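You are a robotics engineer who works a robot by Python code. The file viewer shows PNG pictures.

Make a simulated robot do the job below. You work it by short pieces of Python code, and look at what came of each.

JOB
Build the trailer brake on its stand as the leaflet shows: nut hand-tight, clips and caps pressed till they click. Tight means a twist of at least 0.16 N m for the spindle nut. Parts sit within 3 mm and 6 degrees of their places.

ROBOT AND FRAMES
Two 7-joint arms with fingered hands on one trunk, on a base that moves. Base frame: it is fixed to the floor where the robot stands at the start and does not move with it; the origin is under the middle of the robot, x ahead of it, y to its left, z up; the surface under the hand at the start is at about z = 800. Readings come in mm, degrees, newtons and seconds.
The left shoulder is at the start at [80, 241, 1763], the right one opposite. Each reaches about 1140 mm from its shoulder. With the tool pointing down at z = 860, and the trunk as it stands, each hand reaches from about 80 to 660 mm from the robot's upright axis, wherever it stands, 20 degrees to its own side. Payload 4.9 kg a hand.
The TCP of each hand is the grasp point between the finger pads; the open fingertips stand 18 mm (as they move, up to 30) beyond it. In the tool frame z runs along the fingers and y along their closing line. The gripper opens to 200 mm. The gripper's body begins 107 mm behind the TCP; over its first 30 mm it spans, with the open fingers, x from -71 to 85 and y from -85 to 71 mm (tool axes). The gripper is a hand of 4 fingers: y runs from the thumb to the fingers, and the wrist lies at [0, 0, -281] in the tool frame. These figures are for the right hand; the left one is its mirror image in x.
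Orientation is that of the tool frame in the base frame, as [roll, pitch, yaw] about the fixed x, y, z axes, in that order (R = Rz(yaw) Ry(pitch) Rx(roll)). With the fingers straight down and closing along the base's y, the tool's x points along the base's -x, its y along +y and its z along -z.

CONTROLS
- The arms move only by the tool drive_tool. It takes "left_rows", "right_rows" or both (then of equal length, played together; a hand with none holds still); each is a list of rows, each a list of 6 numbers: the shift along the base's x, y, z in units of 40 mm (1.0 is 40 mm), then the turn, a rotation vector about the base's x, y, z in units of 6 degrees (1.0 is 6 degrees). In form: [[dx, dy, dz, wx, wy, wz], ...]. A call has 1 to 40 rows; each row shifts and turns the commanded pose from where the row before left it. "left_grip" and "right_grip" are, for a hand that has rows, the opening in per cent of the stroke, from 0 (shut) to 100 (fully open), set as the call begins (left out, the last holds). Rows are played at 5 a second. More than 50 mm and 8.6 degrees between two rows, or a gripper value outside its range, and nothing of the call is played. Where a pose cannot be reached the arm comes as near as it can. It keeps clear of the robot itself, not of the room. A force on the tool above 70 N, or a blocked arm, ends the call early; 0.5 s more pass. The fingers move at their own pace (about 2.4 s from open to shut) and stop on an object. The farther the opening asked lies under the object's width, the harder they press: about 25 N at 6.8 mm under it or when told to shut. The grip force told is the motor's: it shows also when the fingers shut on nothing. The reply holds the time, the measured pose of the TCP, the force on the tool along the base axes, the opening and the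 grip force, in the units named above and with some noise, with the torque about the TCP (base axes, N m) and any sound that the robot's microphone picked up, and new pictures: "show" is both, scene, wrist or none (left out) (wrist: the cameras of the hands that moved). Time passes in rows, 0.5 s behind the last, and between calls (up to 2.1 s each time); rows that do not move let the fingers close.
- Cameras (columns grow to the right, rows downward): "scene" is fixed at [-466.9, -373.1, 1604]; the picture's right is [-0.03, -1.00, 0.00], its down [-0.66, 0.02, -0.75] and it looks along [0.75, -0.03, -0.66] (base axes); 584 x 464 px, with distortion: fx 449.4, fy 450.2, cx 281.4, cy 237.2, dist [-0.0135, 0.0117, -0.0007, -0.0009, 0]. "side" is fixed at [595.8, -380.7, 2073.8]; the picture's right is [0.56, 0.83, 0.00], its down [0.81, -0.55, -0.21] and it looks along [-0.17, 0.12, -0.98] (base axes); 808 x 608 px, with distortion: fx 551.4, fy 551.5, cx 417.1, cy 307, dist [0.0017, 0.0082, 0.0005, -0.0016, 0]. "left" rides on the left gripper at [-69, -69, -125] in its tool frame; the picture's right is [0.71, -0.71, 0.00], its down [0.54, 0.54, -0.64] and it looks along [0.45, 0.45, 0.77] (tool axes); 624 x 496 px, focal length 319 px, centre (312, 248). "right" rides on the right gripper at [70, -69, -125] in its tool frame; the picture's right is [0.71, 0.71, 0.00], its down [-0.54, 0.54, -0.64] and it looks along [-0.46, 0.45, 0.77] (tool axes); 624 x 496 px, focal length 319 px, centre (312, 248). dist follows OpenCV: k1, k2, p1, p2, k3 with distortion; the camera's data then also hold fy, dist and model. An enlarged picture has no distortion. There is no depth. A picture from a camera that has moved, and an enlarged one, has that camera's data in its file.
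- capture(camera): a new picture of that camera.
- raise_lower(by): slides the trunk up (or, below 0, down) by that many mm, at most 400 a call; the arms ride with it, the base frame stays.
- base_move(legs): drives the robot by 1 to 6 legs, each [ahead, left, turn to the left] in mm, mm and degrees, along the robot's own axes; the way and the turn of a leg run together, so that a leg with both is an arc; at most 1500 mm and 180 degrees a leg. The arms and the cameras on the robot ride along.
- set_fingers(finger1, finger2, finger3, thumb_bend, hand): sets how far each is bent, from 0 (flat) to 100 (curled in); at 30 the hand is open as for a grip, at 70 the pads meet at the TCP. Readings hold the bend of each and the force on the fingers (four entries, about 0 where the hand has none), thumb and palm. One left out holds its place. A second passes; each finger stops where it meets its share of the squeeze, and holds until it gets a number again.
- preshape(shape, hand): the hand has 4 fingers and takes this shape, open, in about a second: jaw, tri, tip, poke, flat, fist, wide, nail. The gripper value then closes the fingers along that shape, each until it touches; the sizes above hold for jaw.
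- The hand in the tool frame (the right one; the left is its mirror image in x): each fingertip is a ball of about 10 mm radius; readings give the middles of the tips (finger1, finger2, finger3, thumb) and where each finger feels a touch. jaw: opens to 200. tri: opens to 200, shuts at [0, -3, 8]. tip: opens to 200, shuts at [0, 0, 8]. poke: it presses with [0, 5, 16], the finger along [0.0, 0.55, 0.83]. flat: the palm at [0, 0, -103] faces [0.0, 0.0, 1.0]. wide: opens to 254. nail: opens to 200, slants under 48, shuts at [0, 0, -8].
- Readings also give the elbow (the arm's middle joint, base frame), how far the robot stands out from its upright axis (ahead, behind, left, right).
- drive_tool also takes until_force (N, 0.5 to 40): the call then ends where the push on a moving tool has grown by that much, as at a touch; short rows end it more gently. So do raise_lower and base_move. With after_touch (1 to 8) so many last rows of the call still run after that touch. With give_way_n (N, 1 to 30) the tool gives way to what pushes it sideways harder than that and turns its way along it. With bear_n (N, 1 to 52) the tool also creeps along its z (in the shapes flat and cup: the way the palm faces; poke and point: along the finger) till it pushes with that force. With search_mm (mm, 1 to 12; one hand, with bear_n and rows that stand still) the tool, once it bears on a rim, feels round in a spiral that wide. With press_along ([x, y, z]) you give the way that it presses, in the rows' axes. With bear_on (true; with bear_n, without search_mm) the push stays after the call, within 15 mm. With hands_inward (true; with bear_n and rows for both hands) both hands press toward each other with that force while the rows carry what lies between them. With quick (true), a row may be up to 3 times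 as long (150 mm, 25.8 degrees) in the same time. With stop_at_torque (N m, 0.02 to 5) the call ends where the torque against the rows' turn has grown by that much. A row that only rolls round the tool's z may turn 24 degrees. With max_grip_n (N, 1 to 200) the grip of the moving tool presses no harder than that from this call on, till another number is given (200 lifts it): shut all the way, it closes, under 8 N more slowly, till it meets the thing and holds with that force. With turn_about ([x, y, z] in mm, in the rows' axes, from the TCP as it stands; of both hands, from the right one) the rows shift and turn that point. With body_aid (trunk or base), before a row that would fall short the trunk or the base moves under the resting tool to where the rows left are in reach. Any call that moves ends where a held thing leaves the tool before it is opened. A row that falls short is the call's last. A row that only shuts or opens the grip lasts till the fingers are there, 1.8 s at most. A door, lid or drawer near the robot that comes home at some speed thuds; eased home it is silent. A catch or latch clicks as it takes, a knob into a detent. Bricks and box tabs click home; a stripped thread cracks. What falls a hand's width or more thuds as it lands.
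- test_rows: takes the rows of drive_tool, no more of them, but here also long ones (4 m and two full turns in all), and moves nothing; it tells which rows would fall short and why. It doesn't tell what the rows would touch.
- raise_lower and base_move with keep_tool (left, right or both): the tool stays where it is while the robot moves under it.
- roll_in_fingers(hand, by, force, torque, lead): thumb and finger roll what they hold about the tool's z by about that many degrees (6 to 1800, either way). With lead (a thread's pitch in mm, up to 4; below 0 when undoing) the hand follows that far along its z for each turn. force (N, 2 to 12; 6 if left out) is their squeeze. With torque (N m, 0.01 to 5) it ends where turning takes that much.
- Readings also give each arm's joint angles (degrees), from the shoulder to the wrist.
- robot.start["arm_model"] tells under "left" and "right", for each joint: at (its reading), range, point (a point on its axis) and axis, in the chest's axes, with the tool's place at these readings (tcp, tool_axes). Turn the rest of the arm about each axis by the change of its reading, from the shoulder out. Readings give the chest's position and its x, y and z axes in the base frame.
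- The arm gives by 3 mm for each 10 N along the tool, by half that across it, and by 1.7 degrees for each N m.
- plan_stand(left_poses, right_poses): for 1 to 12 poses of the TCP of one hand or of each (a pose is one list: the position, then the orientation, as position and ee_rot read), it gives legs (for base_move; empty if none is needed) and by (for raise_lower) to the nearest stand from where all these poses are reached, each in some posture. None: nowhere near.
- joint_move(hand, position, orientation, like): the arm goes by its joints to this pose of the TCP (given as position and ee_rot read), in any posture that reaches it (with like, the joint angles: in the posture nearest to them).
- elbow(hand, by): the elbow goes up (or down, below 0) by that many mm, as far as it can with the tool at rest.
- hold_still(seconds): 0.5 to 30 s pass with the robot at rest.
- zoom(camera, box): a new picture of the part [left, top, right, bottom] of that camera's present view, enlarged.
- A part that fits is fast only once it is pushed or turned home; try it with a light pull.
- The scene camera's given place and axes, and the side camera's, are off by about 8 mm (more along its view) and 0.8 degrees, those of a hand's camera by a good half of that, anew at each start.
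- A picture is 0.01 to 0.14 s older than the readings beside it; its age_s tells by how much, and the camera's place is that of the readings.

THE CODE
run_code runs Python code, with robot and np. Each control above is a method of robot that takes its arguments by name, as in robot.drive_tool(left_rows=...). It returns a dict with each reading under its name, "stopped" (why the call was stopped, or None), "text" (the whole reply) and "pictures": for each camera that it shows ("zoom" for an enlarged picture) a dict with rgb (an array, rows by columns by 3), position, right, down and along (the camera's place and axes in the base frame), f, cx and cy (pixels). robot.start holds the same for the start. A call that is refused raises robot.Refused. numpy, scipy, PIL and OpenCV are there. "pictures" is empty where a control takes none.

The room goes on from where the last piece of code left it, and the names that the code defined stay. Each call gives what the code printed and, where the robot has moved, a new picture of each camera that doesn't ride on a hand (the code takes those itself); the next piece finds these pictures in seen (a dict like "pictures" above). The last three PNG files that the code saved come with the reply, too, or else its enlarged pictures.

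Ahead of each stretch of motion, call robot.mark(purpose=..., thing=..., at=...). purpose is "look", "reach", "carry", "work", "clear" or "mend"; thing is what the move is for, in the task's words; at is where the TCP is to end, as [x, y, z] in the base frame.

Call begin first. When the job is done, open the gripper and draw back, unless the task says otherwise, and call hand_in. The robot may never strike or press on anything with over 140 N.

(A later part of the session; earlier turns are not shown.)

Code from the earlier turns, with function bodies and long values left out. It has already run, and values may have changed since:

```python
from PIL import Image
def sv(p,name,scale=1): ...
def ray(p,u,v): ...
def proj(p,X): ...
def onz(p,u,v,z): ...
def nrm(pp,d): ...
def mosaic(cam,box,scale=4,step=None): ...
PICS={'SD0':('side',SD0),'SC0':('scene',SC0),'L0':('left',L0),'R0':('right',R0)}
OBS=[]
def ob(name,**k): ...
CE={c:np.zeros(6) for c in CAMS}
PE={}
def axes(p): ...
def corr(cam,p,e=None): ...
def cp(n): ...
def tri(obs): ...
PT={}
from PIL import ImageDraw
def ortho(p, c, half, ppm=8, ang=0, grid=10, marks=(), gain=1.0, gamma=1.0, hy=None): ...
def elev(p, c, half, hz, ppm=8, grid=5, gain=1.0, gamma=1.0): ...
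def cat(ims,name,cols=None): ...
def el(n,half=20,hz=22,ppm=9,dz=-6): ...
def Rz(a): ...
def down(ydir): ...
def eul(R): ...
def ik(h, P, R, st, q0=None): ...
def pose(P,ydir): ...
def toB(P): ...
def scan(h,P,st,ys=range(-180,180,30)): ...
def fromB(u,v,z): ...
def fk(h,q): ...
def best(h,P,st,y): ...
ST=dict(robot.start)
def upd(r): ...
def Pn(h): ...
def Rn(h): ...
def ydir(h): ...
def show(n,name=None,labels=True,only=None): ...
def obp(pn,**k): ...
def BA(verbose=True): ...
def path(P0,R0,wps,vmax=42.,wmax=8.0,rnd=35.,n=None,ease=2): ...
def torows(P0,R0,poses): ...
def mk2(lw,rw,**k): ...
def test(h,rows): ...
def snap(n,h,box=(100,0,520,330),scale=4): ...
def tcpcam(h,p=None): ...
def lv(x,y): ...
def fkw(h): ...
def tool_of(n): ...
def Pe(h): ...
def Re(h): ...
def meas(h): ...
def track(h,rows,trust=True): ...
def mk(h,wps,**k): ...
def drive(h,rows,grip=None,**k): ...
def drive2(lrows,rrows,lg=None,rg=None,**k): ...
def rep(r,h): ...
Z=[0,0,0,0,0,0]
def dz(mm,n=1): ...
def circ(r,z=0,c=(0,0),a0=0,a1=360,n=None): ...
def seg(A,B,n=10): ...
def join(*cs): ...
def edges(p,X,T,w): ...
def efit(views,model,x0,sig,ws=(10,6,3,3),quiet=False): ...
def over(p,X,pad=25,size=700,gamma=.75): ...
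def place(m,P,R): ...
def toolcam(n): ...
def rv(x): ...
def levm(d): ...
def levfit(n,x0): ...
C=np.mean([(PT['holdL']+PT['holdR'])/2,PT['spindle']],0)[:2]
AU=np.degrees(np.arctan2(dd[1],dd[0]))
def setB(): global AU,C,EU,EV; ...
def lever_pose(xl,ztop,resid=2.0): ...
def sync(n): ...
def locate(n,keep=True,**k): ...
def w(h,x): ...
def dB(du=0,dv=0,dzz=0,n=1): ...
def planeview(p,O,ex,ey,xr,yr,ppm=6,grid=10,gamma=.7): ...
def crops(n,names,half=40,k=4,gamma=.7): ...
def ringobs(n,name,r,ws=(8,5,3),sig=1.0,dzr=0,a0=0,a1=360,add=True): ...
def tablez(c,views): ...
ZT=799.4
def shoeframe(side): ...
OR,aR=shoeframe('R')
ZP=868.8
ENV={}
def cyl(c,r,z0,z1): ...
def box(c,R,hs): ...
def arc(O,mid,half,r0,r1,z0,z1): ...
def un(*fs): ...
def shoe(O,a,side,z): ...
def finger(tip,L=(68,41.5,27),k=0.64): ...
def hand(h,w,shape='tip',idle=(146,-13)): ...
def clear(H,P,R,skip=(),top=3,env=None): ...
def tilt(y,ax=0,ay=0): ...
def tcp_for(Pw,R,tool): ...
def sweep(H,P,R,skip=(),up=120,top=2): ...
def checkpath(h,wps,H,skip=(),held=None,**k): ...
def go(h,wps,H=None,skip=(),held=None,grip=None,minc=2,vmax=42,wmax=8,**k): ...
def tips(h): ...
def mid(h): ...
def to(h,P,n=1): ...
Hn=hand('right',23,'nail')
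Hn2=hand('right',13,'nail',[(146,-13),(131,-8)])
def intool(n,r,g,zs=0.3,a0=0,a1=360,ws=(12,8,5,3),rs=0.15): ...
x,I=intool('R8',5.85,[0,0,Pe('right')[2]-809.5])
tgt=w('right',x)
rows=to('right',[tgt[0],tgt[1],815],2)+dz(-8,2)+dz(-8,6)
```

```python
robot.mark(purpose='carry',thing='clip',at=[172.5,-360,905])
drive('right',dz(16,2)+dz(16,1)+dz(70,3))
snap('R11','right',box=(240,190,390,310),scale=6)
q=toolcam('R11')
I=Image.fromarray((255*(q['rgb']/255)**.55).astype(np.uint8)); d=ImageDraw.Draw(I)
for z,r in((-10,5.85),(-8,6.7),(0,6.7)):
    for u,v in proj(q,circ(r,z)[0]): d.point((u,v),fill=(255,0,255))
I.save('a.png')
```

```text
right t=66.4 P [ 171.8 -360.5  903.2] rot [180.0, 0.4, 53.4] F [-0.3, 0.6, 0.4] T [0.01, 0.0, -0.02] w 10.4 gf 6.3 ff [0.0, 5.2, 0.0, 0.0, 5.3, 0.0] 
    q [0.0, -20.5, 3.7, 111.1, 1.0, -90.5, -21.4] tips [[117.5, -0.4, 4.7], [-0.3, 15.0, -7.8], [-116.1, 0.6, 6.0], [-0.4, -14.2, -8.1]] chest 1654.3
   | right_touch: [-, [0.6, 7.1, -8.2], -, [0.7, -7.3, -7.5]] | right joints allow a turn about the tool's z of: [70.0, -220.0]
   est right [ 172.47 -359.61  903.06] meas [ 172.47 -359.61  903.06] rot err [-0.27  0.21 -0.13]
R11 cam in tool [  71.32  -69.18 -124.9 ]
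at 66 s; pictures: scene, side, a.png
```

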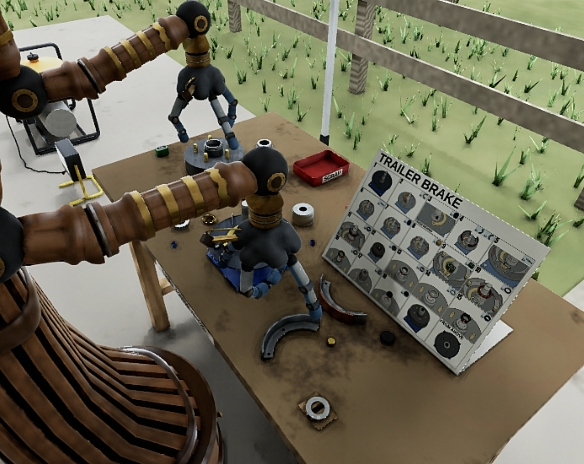

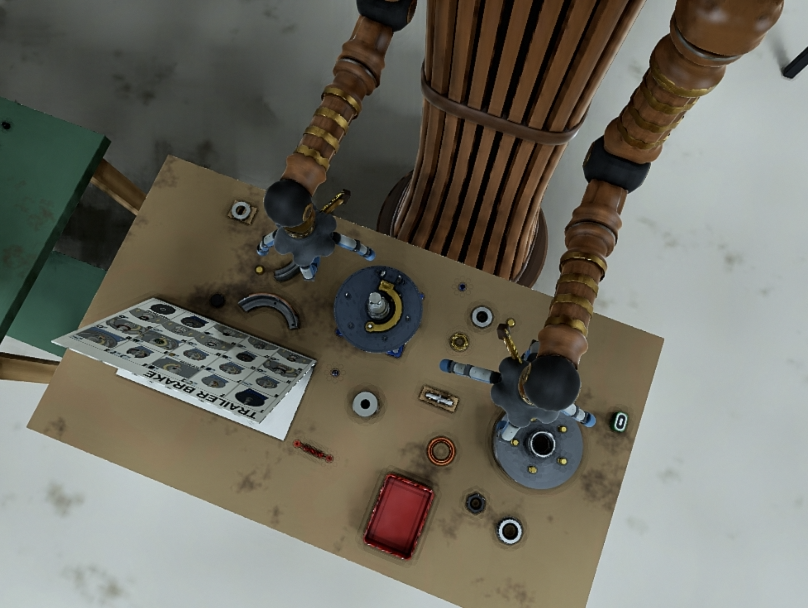

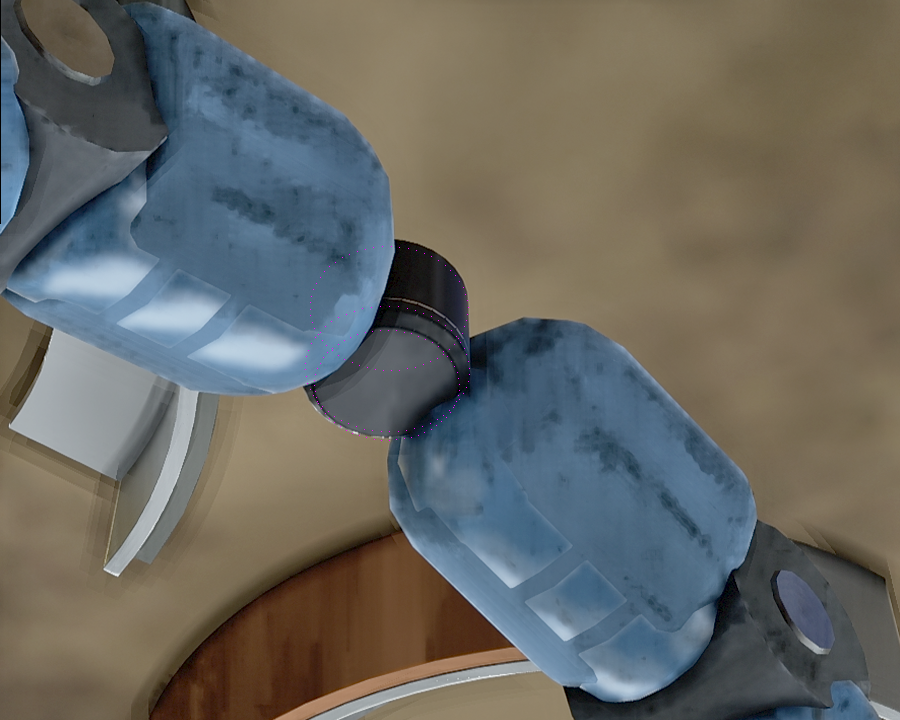

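```python
del ENV['clip']
Hs=hand('right',11,'nail',[(146,-13),(139,-9)]); Ho=hand('right',20,'nail',[(146,-13),(139,-9)])
for y,ay in ((35,0),(35,3),(35,6),(70,0),(72,0),(74,0),(76,0),(72,2),(74,2)):
    R=tilt(y,0,ay); P=np.array([*PT['pivot'][:2],883.]); print(y,ay,clear(Hs,P,R,('pivot',),top=4),clear(Ho,P,R,('pivot',),top=1))
```

```text
35 0 [(-1.3, 'spindle', '+x'), (0.7, 'ancR', 'th'), (1.1, 'ancL', 'f2'), (4.1, 'lever', 'f2')] [(-1.3, 'spindle', '+x')]
35 3 [(-2.2, 'spindle', '+x'), (-0.1, 'ancR', 'th'), (0.4, 'ancL', 'f2'), (4.1, 'lever', 'f2')] [(-2.2, 'spindle', '+x')]
35 6 [(-2.1, 'spindle', '+x'), (-0.8, 'ancR', 'th'), (-0.4, 'ancL', 'f2'), (4.1, 'lever', 'f2')] [(-2.1, 'spindle', '+x')]
70 0 [(-0.2, 'ancR', 'th'), (3.6, 'spindle', 'f2'), (4.1, 'lever', 'f2'), (10.7, 'plate', '+x')] [(0.3, 'ancR', 'th')]
72 0 [(1.1, 'ancR', 'th'), (2.8, 'spindle', 'f2'), (4.1, 'lever', 'f2'), (11.1, 'plate', '+x')] [(1.6, 'ancR', 'th')]
74 0 [(2.0, 'spindle', 'f2'), (2.5, 'ancR', 'th'), (4.1, 'lever', 'f2'), (11.5, 'plate', '+x')] [(1.5, 'spindle', 'f2')]
76 0 [(1.2, 'spindle', 'f2'), (3.8, 'ancR', 'th'), (4.1, 'lever', 'f2'), (12.0, 'plate', '+x')] [(0.7, 'spindle', 'f2')]
72 2 [(1.6, 'ancR', 'th'), (3.2, 'spindle', 'f2'), (4.1, 'lever', 'f2'), (12.1, 'plate', 'f2')] [(2.1, 'ancR', 'th')]
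74 2 [(2.4, 'spindle', 'f2'), (3.0, 'ancR', 'th'), (4.1, 'lever', 'f2'), (12.1, 'plate', 'f2')] [(1.8, 'spindle', 'f2')]
at 66 s; pictures: none, as the robot has not moved
```

```python
PV=PT['pivot']; Rc=tilt(73.5,0,1)
robot.mark(purpose='carry',thing='clip',at=[PV[0],PV[1],884])
r=upd(robot.set_fingers(finger1=0,finger3=0,hand='right')); rep(r,'right')
go('right',[(fromB(140,-20,985),down(-5)),([PV[0],PV[1],1002],Rc),([PV[0],PV[1],908],None)],Hs,vmax=35)
snap('R12','right',box=(100,60,520,400),scale=3.5); show('R12','a.png')
```

```text
right t=67.3 P [ 171.9 -360.8  902.8] rot [180.0, 0.4, 53.4] F [0.6, 0.1, -0.3] T [0.05, -0.01, -0.01] w 108.5 gf 5.3 ff [0.0, 5.2, 0.0, 0.1, 5.2, 0.0] 
    q [0.0, -20.4, 3.7, 111.0, 1.0, -90.5, -21.5] tips [[121.9, 0.4, 2.6], [-0.3, 15.0, -7.8], [-120.3, 0.2, 4.0], [-0.4, -14.2, -8.1]] chest 1654.3
   | left_mean force: [-0.11, 0.15, 0.07] | right_mean force: [-0.05, -0.1, -0.21] | right_touch: [-, [0.2, 7.3, -7.4], -, [0.1, -6.8, -7.8]]
path 19 rows [(9.2, 'spindle', 'f2', 18), (19.8, 'pivot', 'th', 18), (20.5, 'ancR', 'th', 18), (29.1, 'lever', 'f2', 18)]
right t=71.7 P [ 377.7 -349.8  908.9] rot [179.9, -0.8, 162.9] F [-0.1, 0.0, -0.6] T [0.02, -0.02, -0.01] w 109.3 gf 5.1 ff [0.0, 5.1, 0.0, 0.1, 5.3, 0.0] 
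    q [-21.0, -2.9, 1.4, 96.5, 0.0, -94.2, -107.9] tips [[123.1, 0.0, 2.2], [-0.3, 15.0, -7.8], [-120.3, 0.2, 4.0], [-0.4, -14.2, -8.1]] chest 1652.7
   | right_touch: [-, [-0.2, 7.4, -8.5], -, [0.0, -7.0, -7.8]] | right joints allow a turn about the tool's z of: [280.0, -60.0]
   est right [ 377.53 -349.43  908.3 ] meas [ 377.52 -349.38  908.37] rot err [-0.   -0.23 -0.59]
R12 cam in tool [  69.95  -68.48 -123.96]
at 72 s; pictures: scene, side, a.png
```

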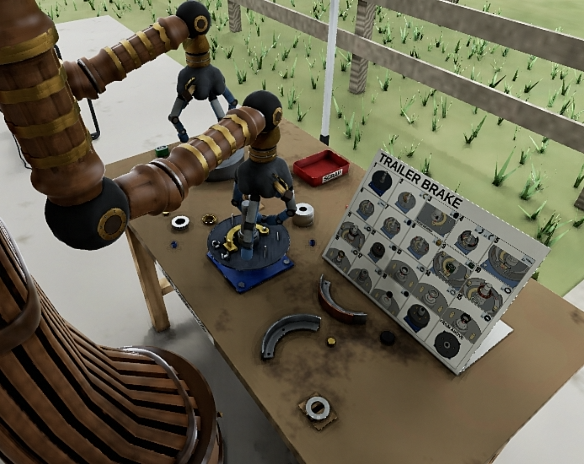

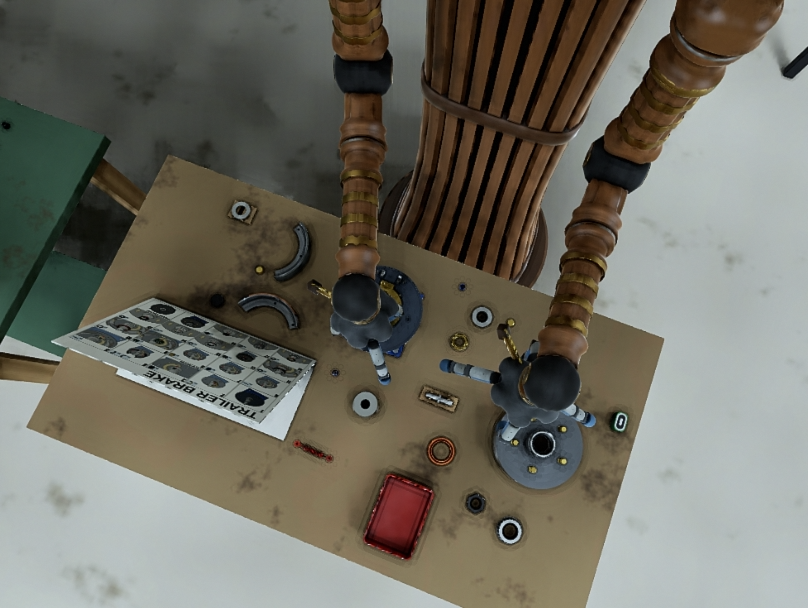

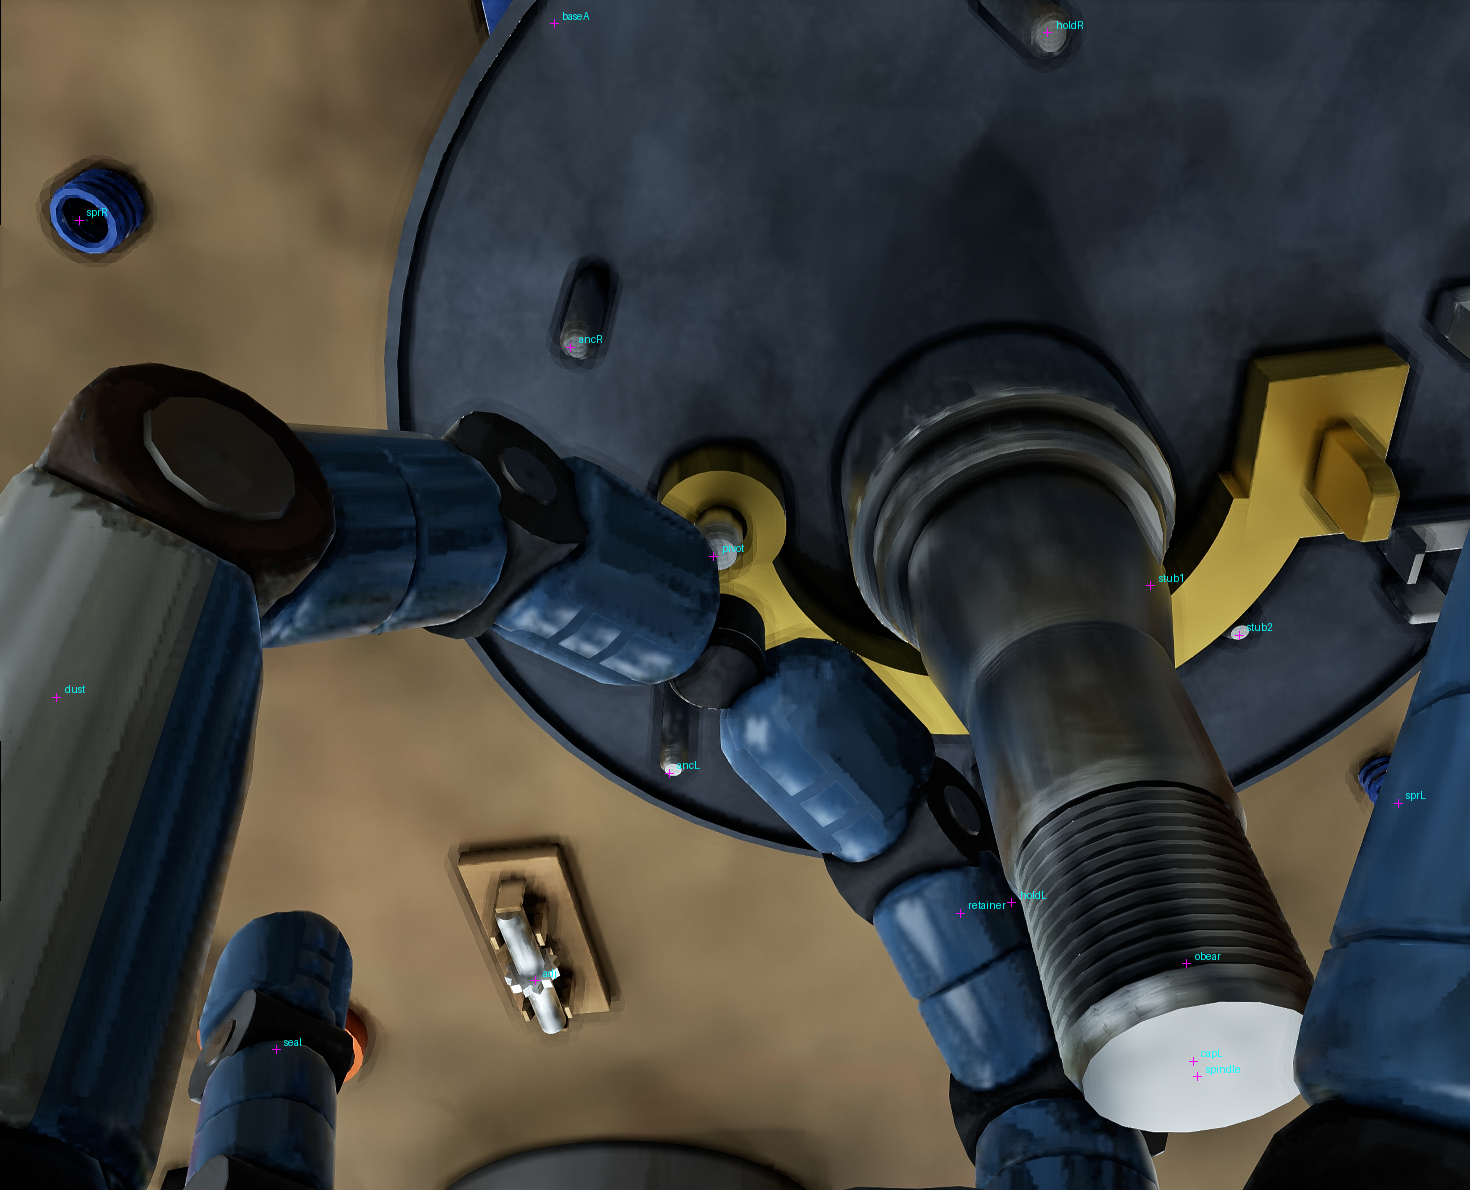

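```python
print(ST['right_bend'])
obp('R12',holdR=(1051,36),ancR=(575,347),pivot=(718,553,1.5),ancL=(672,770),stub2=(1240,632),sprR=(84,221,1.5),spindle=(1202,1067,2))
s=BA(False); setB(); print(CE['right'],PE['R12'],[ (o[0],(proj(cp('R12'),PT[o[0]])-o[2]).round(1).tolist()) for o in OBS if o[1]=='R12']); sync('R12')
PV=PT['pivot']; print('pivot',PV,'in tool',Re('right').T@(PV-Pe('right')))
snap('R13','right',box=(240,190,390,310),scale=6); q=toolcam('R13')
cm=lambda x,i: join(circ(5.85,x[2],x[:2],60,250),circ(6.75,x[2]+10,x[:2],-40,40),circ(6.75,x[2]+2.2,x[:2],-40,40))
xc=efit([q],cm,[0,0,-10],[2,2,.1],ws=(8,5,3)); over(q,cm(xc,0)[0],size=600,gamma=.5).save('a.png')
r=upd(robot.set_fingers(finger1=0,hand='right')); rep(r,'right'); print(ST['right_bend'])
```

```text
[21.0, 73.0, 23.0, 63.0]
[ 3.55 -0.36 -4.31  0.63 -0.1   0.12] [-0.23  0.19 -0.6  -0.02  0.02  0.03] [('holdR', [-0.2, -0.5]), ('ancR', [0.5, -0.1]), ('pivot', [-0.6, 1.1]), ('ancL', [0.3, 0.2]), ('stub2', [-0.1, 0.3]), ('sprR', [0.2, -0.3]), ('spindle', [-0.7, 0.5])]
sync right by [-0.26  0.22  0.17] [-0.   -0.02  0.  ]
pivot [ 377.39 -349.65  886.9 ] in tool [-0.53 -0.41 21.56]
R13 cam in tool [  69.95  -68.48 -123.96]
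fit [  2.48  -2.96 -13.61] med res 0.43
right t=73.3 P [ 377.7 -349.8  909.3] rot [179.9, -0.6, 163.4] F [-0.5, 0.5, -0.3] T [-0.01, 0.02, -0.02] w 116.4 gf 4.7 ff [0.0, 5.2, 0.1, 0.0, 5.3, 0.0] 
    q [-21.0, -2.9, 1.4, 96.5, 0.0, -94.3, -108.4] tips [[129.9, 0.1, -1.8], [-0.3, 15.0, -7.8], [-123.9, -0.2, 2.2], [-0.4, -14.2, -8.1]] chest 1652.7
   | left_mean force: [0.11, -0.02, 0.0] | right_mean force: [-0.08, -0.03, 0.1] | right_touch: [-, [0.0, 7.2, -8.1], -, [0.5, -7.5, -8.5]]
[16.0, 73.0, 20.0, 63.0]
at 73 s; pictures: scene, side, a.png
```

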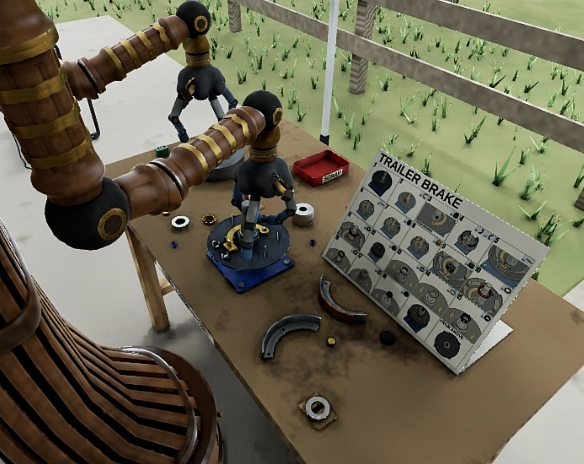

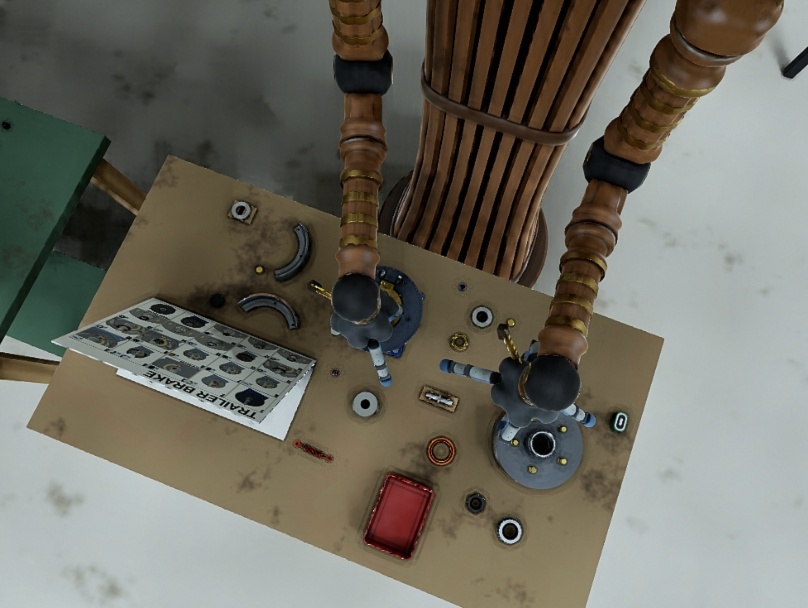

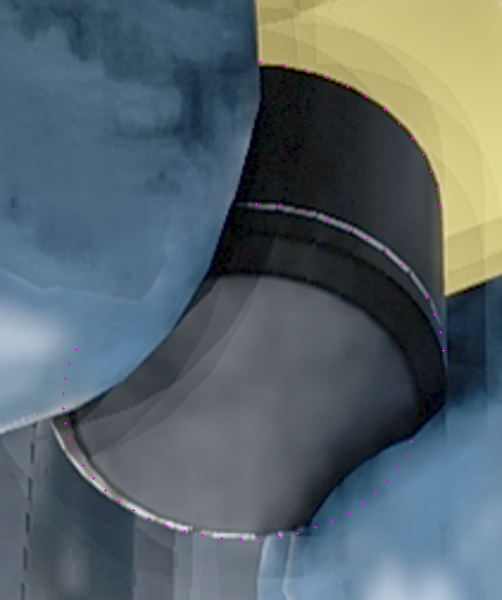

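```python
d=PV-w('right',[-0.5,0,1]); print(d)
P=Pe('right')
rows=to('right',[P[0]+d[0],P[1]+d[1],P[2]+d[2]+4],2)+dz(-9,6)
drive('right',rows,until_force=3)
snap('R14','right',box=(200,160,420,340),scale=4); show('R14','a.png',only=['pivot','ancR','ancL'])
```

```text
[ -0.34  -0.3  -20.56]
right t=75.7 P [ 376.2 -350.2  881.7] rot [179.9, -0.6, 163.4] F [1.3, 0.6, 0.0] T [0.02, 0.04, 0.02] w 116.4 gf 5.4 ff [0.0, 5.2, 0.0, 0.0, 5.2, 0.0] 
    q [-20.9, -2.7, 1.4, 92.8, 0.0, -90.7, -108.5] tips [[129.9, 0.1, -1.8], [-0.3, 15.0, -7.8], [-123.9, -0.2, 2.2], [-0.4, -14.2, -8.1]] chest 1652.7
   | right_touch: [-, [0.5, 7.2, -8.6], -, [-0.5, -8.0, -7.8]] | right joints allow a turn about the tool's z of: [280.0, -60.0]
   est right [ 376.89 -349.47  882.77] meas [ 376.54 -349.17  881.68] rot err [ 0.05 -0.08  0.48]
R14 cam in tool [  68.84  -67.29 -125.1 ]
at 76 s; pictures: scene, side, a.png
```

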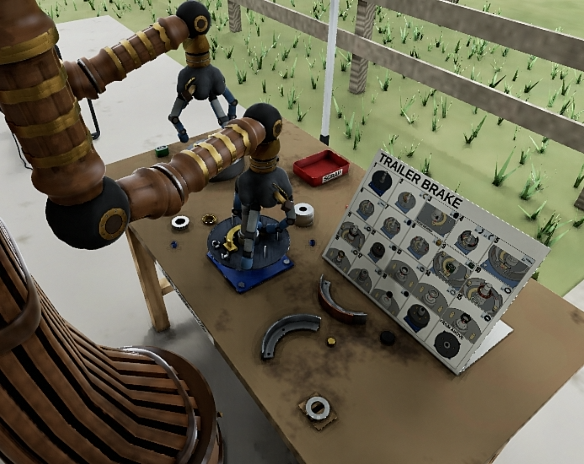

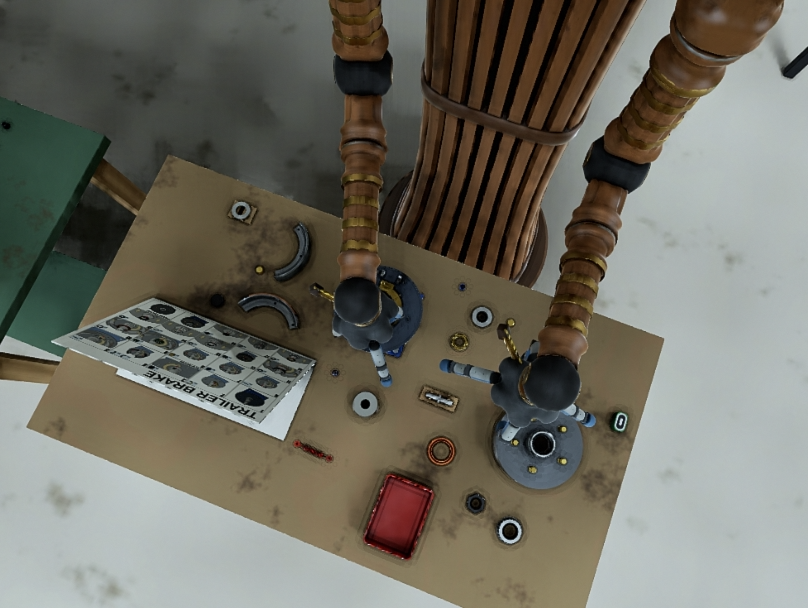

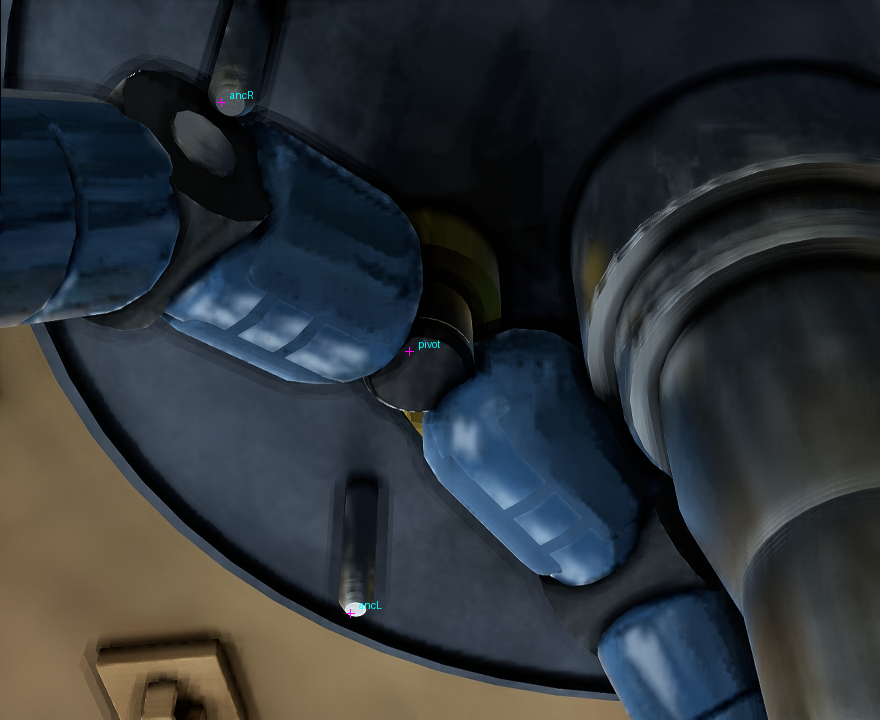

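```python
robot.mark(purpose='work',thing='clip',at=[PV[0],PV[1],890])
drive('right',[Z,Z]+dz(15,2),grip=10,max_grip_n=200)
snap('R15','right',box=(200,160,420,340),scale=4)
drive('right',[Z],grip=0)
r=drive('right',dz(-18,12),until_force=22)
snap('R16','right',box=(200,160,420,340),scale=4)
cat([(255*(PICS[n][1]['rgb']/255)**.6).astype(np.uint8) for n in('R15','R16')],'a.png')
```

```text
right t=77.6 P [ 377.1 -351.1  896. ] rot [179.9, -0.6, 163.4] F [0.2, -0.1, 0.5] T [0.0, 0.02, -0.01] w 19.3 gf 0.0 ff [0.1, 0.0, 0.1, 0.0, 0.1, 0.1] 
    q [-20.8, -2.9, 1.4, 95.0, 0.0, -92.8, -108.5] tips [[143.6, -0.2, -11.8], [-0.4, 18.7, -8.9], [-145.1, -0.3, -11.9], [-0.1, -19.9, -7.1]] chest 1652.7
   | right joints allow a turn about the tool's z of: [280.0, -60.0]
   est right [ 376.86 -349.6   897.65] meas [ 376.71 -350.52  896.8 ] rot err [-0.04 -0.07  0.03]
R15 cam in tool [  70.26  -68.54 -126.59]
right t=78.9 P [ 377.1 -351.1  895.9] rot [179.9, -0.6, 163.4] F [0.1, -1.1, 1.1] T [0.04, 0.01, 0.0] w 0.2 gf 24.9 ff [0.0, 0.0, 0.0, 0.0, 0.0, 0.0] 
    q [-20.8, -2.9, 1.4, 95.0, 0.0, -92.8, -108.6] tips [[140.1, -0.4, -7.4], [0.6, 6.2, -8.5], [-141.3, -0.2, -9.2], [0.1, -6.9, -8.4]] chest 1652.7
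   | left_mean force: [0.12, -0.17, -0.01] | right_mean force: [0.06, 0.09, -0.23] | right joints allow a turn about the tool's z of: [280.0, -60.0]
   est right [ 376.84 -349.72  897.53] meas [ 376.68 -350.5   896.74] rot err [-0.03 -0.05  0.03]
right t=81.8 P [ 376.5 -350.7  890.1] rot [179.9, -0.6, 163.4] F [0.7, -0.5, 1.6] T [0.01, 0.01, -0.02] w 0.2 gf 25.0 ff [0.1, 0.0, 0.0, 0.0, 0.0, 0.1] 
    q [-20.8, -2.7, 1.3, 93.7, 0.0, -91.7, -108.5] tips [[115.1, -0.3, 5.7], [0.1, 7.2, -10.5], [-117.1, -0.2, 5.4], [0.2, -6.2, -10.1]] chest 1652.5
STOPPED stopped in row 12 (right hand): the force on the tool changed by as much as was asked; the commanded pose now lies on the row's line, as far along as the tool got
   | right joints allow a turn about the tool's z of: [280.0, -60.0] | heard: snap | stopped in row 12 (right hand): the force on the tool changed by as much as was asked; the commanded pose now lies on the row's line, as far along as the tool got
   est right [ 376.96 -350.55  890.54] meas [ 376.96 -350.55  890.54] rot err [-0.02 -0.02  0.02]
R16 cam in tool [  68.17  -68.86 -126.01]
at 82 s; pictures: scene, side, a.png
```

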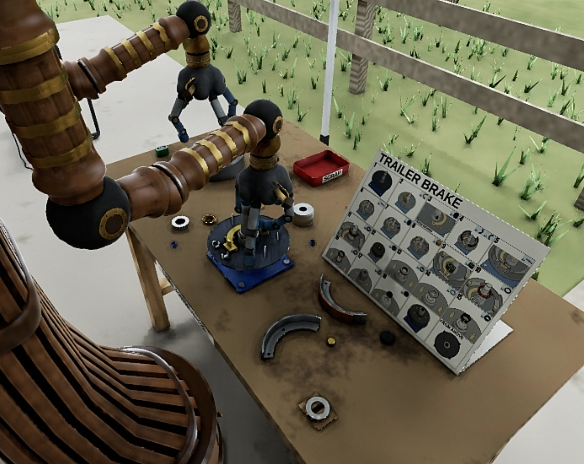

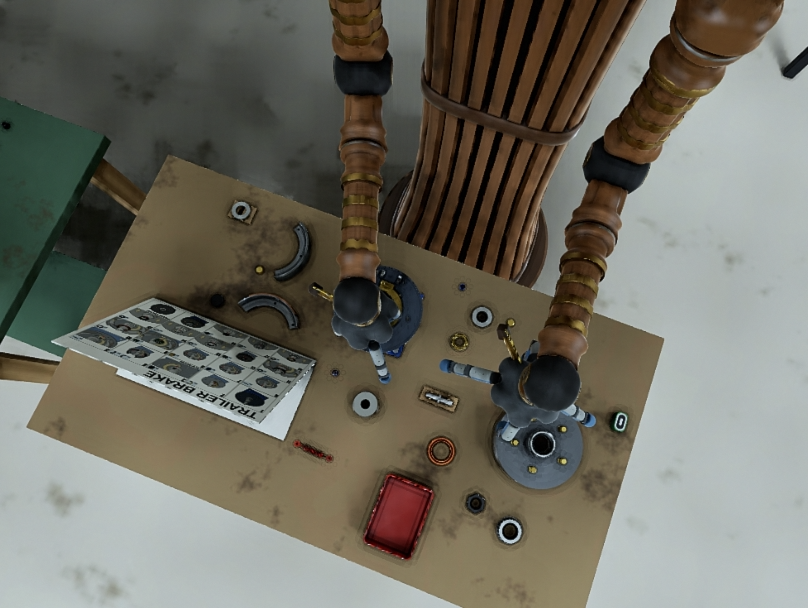

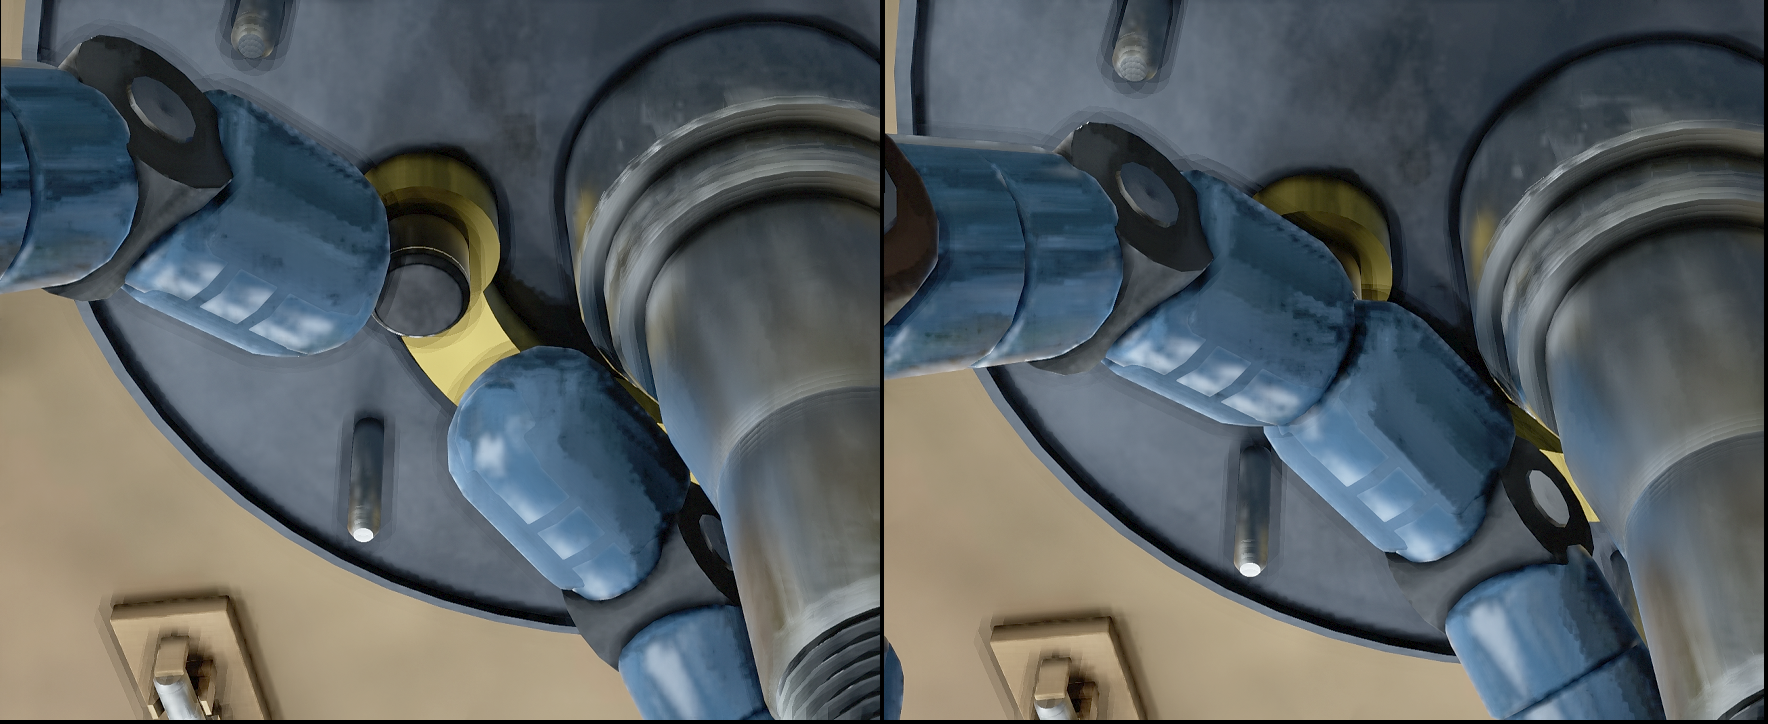

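```python
ENV['clip']=cyl(PV,6.75,ZP+8,889)
def shoe_tcp(O,a,side,z,u=85.0): sg=1 if side=='R' else -1; return np.array([*(np.array(O)+Rz(a)@[sg*u,0,0])[:2],z])
Hj=hand('right',32,'jaw')
Pp=shoe_tcp(OR,aR,'R',833.7); print(Pp,sweep(Hj,Pp,down(aR+45),top=3))
Pq=shoe_tcp([*C,0],AU,'R',833.7-ZT+ZP); print(Pq,sweep(hand('right',26,'jaw'),Pq,down(AU+45-360),top=3))
robot.mark(purpose='clear',thing='clip',at=fromB(40,40,1010).tolist())
P0=Pe('right')
go('right',[(P0+[0,0,100],None),(fromB(110,10,1015),down(78))],hand('right',0,'nail',[(116,6),(146,-13)]),skip=('clip','pivot'),minc=0,grip=3)
robot.mark(purpose='reach',thing='right brake shoe',at=Pp.tolist())
r=upd(robot.preshape(shape='jaw',hand='right'))
go('right',[(Pp+[0,0,150],down(aR+45)),(Pp+[0,0,40],None)],hand('right',120,'jaw'),grip=16,vmax=24,minc=0)
snap('R17','right',box=(60,60,560,400),scale=3); show('R17','a.png')
```

```text
[ 138.51 -383.83  833.7 ] [(1.1, 'shoeR', 'th'), (14.3, 'table', 'f2'), (57.7, 'capR', 'th')]
[ 281.6  -360.42  903.1 ] [(3.9, 'holdR', 'th'), (11.2, 'plate', '-x'), (23.1, 'ancR', '+x')]
path 8 rows [(6.0, 'spindle', 'f2', 3), (7.8, 'ancR', 'th', 0), (9.2, 'plate', '+x', 0), (14.1, 'lever', 'th', 0)]
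right t=83.8 P [ 265.9 -381.1 1013.9] rot [179.7, -0.4, 167.7] F [-0.1, 0.2, 0.3] T [0.0, 0.01, 0.0] w 6.7 gf 0.0 ff [0.0, 0.1, 0.1, 0.1, 0.1, 0.1] 
    q [-15.2, -9.7, 8.6, 117.8, 1.5, -108.4, -125.1] tips [[142.0, 0.1, -10.3], [-0.1, 12.7, -8.1], [-145.7, -0.4, -13.3], [-0.2, -13.3, -8.4]] chest 1652.7
   | right joints allow a turn about the tool's z of: [300.0, -50.0]
   est right [ 266.12 -382.09 1014.5 ] meas [ 265.59 -381.45 1014.11] rot err [ 0.34  0.29 -0.34]
path 13 rows [(30.0, 'shoeR', 'th', 12), (46.7, 'plate', '-x', 12), (53.9, 'spindle', 'f2', 0), (54.2, 'table', 'f2', 12)]
right t=87.8 P [ 138.8 -384.6  873.6] rot [-179.7, 0.1, 169.7] F [-0.2, -0.4, 0.8] T [0.0, 0.0, 0.0] w 33.0 gf 0.5 ff [0.1, 0.0, 0.1, 0.0, 0.0, 0.1] 
    q [-11.8, -20.5, 16.6, 106.2, 5.6, -86.2, -138.4] tips [[16.8, 0.0, 3.8], [0.0, 15.2, 4.8], [-16.8, 0.0, 4.3], [-0.3, -22.6, 4.9]] chest 1653.3
   | right joints allow a turn about the tool's z of: [120.0, -100.0]
   est right [ 138.39 -384.19  873.6 ] meas [ 138.3  -384.48  873.53] rot err [-0.35 -0.07  0.13]
R17 cam in tool [  70.37  -69.18 -124.86]
at 88 s; pictures: scene, side, a.png
```

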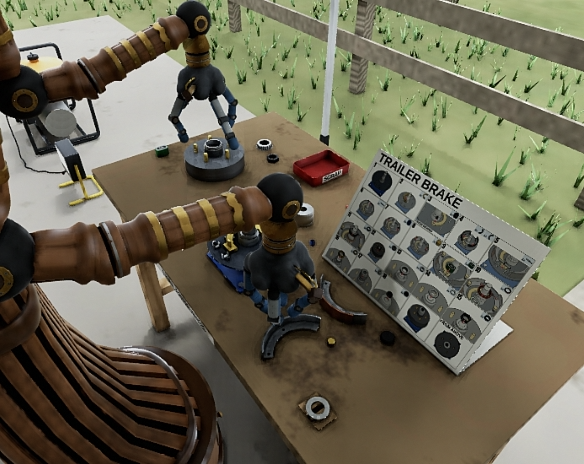

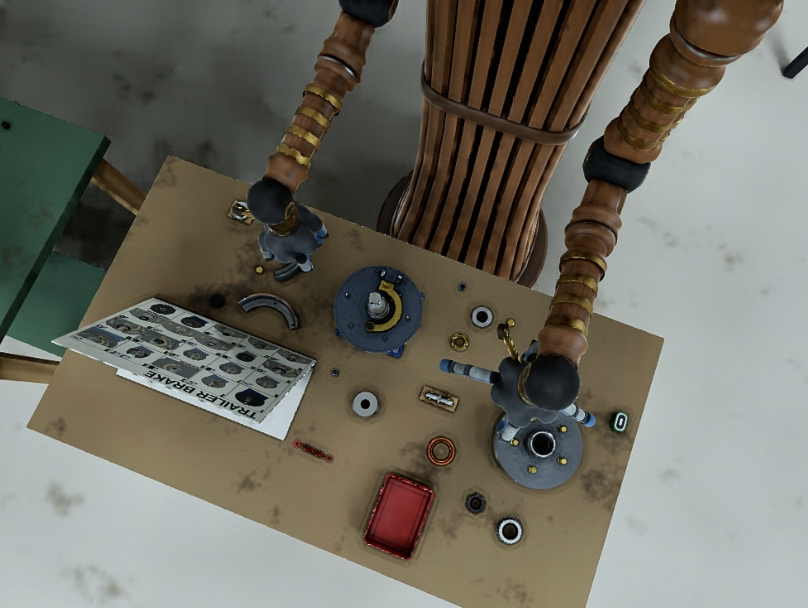

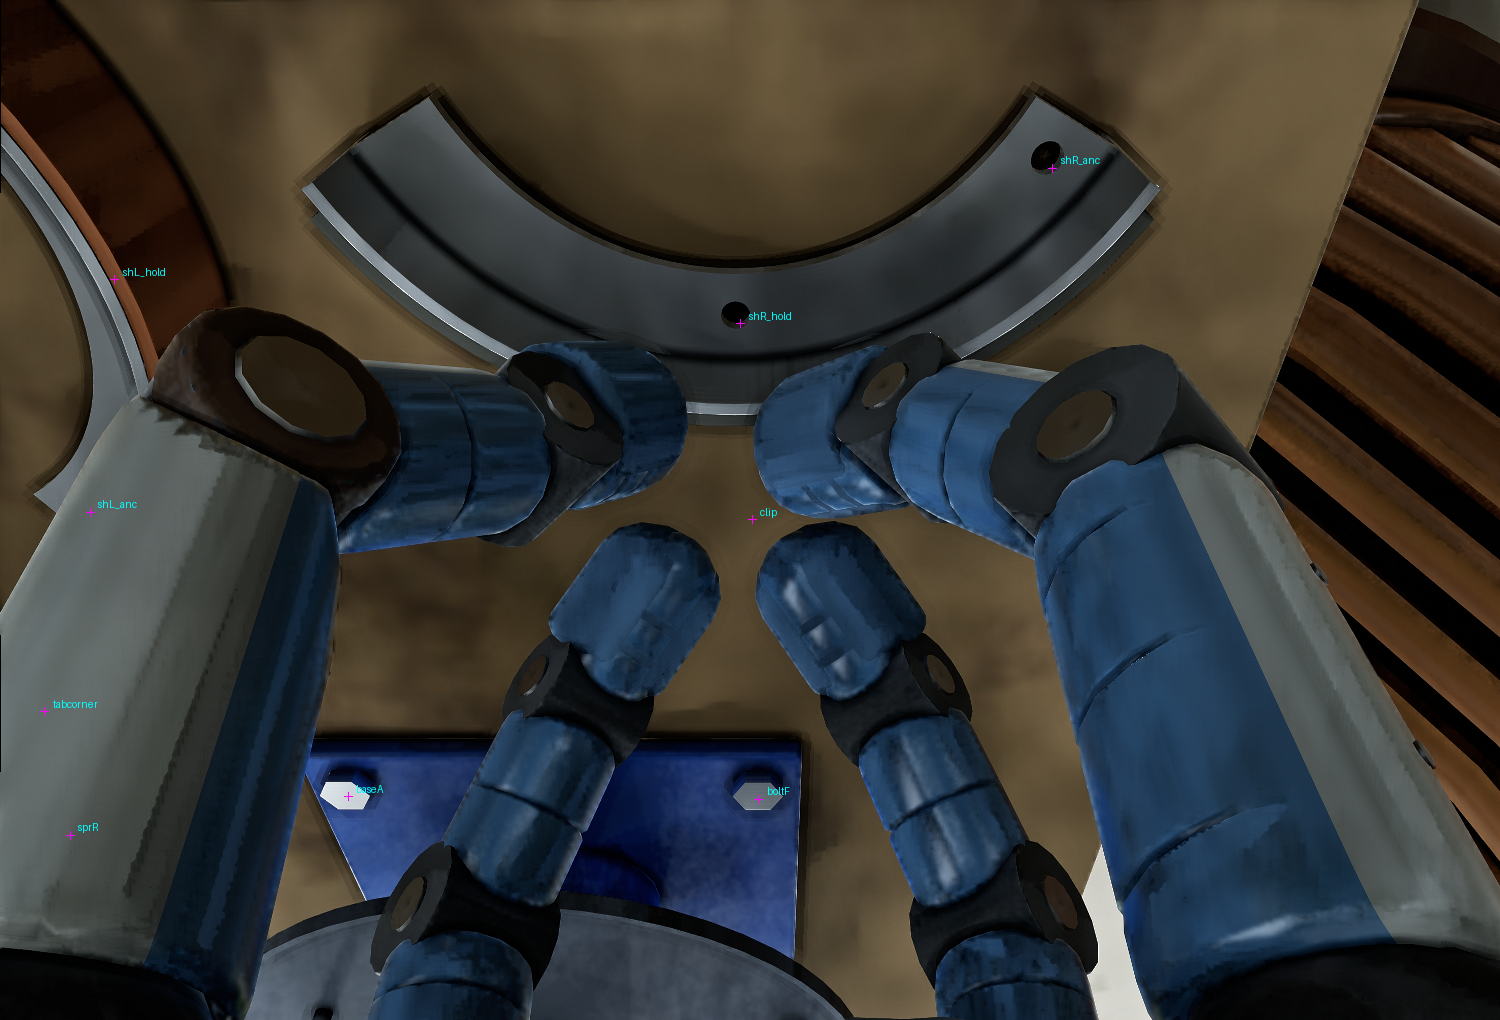

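```python
cat([ringobs('R17','shR_hold',3.0,ws=(14,10,5,3)),ringobs('R17','shR_anc',3.0,ws=(16,10,5,3))],'b.png')
obp('R17',boltF=(758,796),baseA=(345,795))
s=BA(False); setB(); print(CE['right'],PE['R17']); sync('R17'); OR,aR=shoeframe('R'); OL,aL=shoeframe('L')
def shoem(d,sg=1,gaps=True):
    ri,rr,ro,rl,zt,ha=d
    A=lambda r,z,a0,a1,n=None: circ(r,z,(0,0),*( (a0,a1) if sg>0 else (180-a1,180-a0)),n)
    e=np.radians(ha); ends=[seg((sg*ri*np.cos(e),s*ri*np.sin(e),0),(sg*rr*np.cos(e),s*rr*np.sin(e),0),8) for s in(1,-1)]
    return join(circ(3,0,(sg*72,0),n=24),circ(3,0,(sg*40.35,59.5),n=24),A(ri,0,-58,58,40),A(rr,zt,30,60,12),A(rr,zt,-60,-30,12),A(ro,zt,30,57,12),A(ro,zt,-57,-30,12),*ends)
x=efit([cp('R17')],lambda x,i: place(shoem(x[3:]),[x[0],x[1],OR[2]],Rz(x[2])),[OR[0],OR[1],aR,63,82,85,88,19,62],[1,1,1,1,1,1,1,1,1],ws=(6,4,3,2)); SHD=x[3:]
over(cp('R17'),place(shoem(SHD),[x[0],x[1],OR[2]],Rz(x[2]))[0],size=1100).save('a.png')
```

```text
R17 shR_hold d [-1.57 -2.42] r 2.52 [735.2  311.93]
R17 shR_anc d [-0.84 -2.87] r 2.62 [1045.19  155.49]
[ 3.42  0.18 -3.67  0.66 -0.08  0.1 ] [ 0.57  1.27  0.47  0.01 -0.    0.14]
sync right by [0.12 1.03 0.29] [-0.31 -0.03  0.05]
R hole dist 67.31638893556733 nominal 67.3941577586663 ang 34.62510516691784 [  69.05 -432.96  812.31]
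L hole dist 67.35095076476182 nominal 67.3941577586663 ang -55.255222308694634 [ 234.98 -562.24  812.66]
fit [  69.33 -432.71   34.66   61.81   82.26   84.84   88.     19.32   62.08] med res 0.03
at 88 s; pictures: b.png, a.png
```

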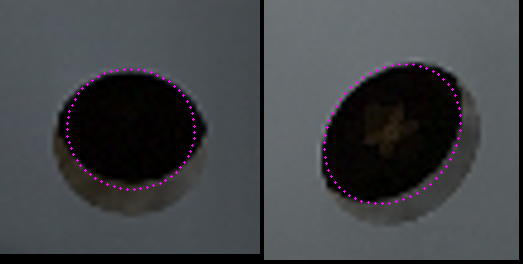

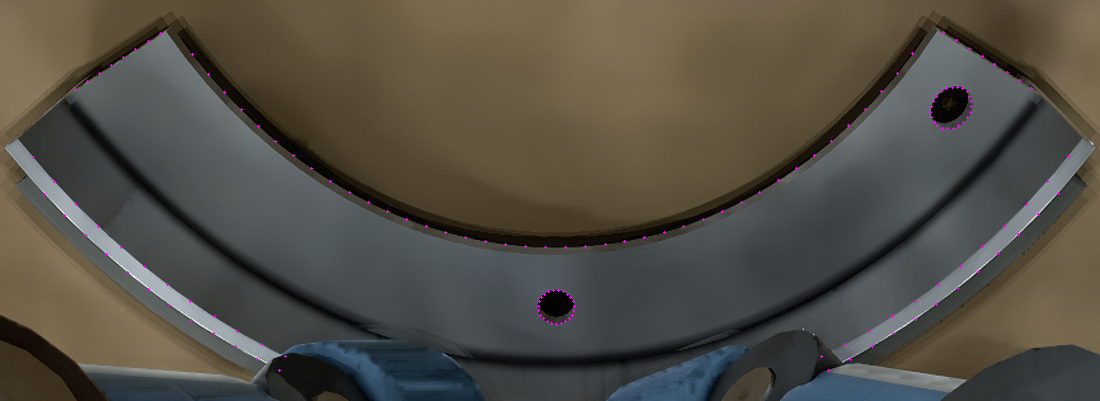

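```python
def setob(n,name,uv,sig=1.0):
    OBS[:]=[o for o in OBS if not(o[0]==name and o[1]==n)]; obp(n,**{name:(uv[0],uv[1],sig)})
for nm,pp in(('shR_hold',[72,0,0]),('shR_anc',[40.35,59.5,0])): setob('R17',nm,proj(cp('R17'),np.array([x[0],x[1],OR[2]])+Rz(x[2])@pp))
s=BA(False); setB(); sync('R17'); OR,aR=shoeframe('R'); OL,aL=shoeframe('L')
def shoem(d,sg=1):
    ri,rr,ro,rl,zt,ha=d
    A=lambda r,z,a0,a1,n=None: circ(r,z,(0,0),*( (a0,a1) if sg>0 else (180-a1,180-a0)),n)
    e=np.radians(ha); ends=[seg((sg*ri*np.cos(e),s*ri*np.sin(e),0),(sg*rr*np.cos(e),s*rr*np.sin(e),0),8) for s in(1,-1)]
    return join(circ(3,0,(sg*72,0),n=24),circ(3,0,(sg*40.35,59.5),n=24),A(ri,-3,-58,58,40),A(rr,zt,35,60,12),A(rr,zt,-60,-35,12),A(ro,zt,35,57,12),A(ro,zt,-57,-35,12),*ends)
x=efit([cp('R17')],lambda x,i: place(shoem(x[3:]),[x[0],x[1],OR[2]],Rz(x[2])),[OR[0],OR[1],aR,63,82.2,84.9,88,19.3,62],[1,1,1,1,1,1,1,1,1],ws=(4,3,2)); SHD=x[3:]
Pp=shoe_tcp(OR,aR,'R',833.5,u=84.7); print(Pp)
robot.mark(purpose='reach',thing='right brake shoe',at=Pp.tolist())
drive('right',mk('right',[(Pp+[0,0,20],down(aR+45))],vmax=10)+dz(-20,4),until_force=4)
Image.new('RGB',(8,8)).save('a.png')
```

```text
sync right by [-0.17 -0.18 -0.08] [-0.01 -0.02  0.03]
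R hole dist 67.45519276682283 nominal 67.3941577586663 ang 34.65772231063995 [  69.07 -432.9   812.44]
L hole dist 67.36135432089759 nominal 67.3941577586663 ang -55.26620151625153 [ 234.94 -562.21  812.71]
fit [  69.1  -433.02   34.71   62.96   82.22   84.82   88.     19.25   62.06] med res 0.01
[ 138.75 -384.74  833.5 ]
right t=90.0 P [ 137.2 -384.8  832.2] rot [179.7, -0.1, 169.7] F [-0.7, 0.0, 0.6] T [0.0, 0.0, 0.01] w 31.9 gf 0.0 ff [0.4, 0.1, 0.0, 0.0, 0.1, 0.1] 
    q [-12.2, -18.9, 17.1, 99.3, 5.7, -81.4, -139.2] tips [[25.2, -1.0, 7.4], [0.3, 24.3, 8.1], [-26.1, -0.8, 8.5], [0.5, -25.5, 8.1]] chest 1653.3
   | right_touch: [[23.8, -0.6, 21.0], -, -, -] | right joints allow a turn about the tool's z of: [360.0, -100.0]
   est right [ 138.63 -384.74  833.34] meas [ 137.76 -384.78  832.17] rot err [0.3  0.04 0.09]
at 90 s; pictures: scene, side, a.png
```

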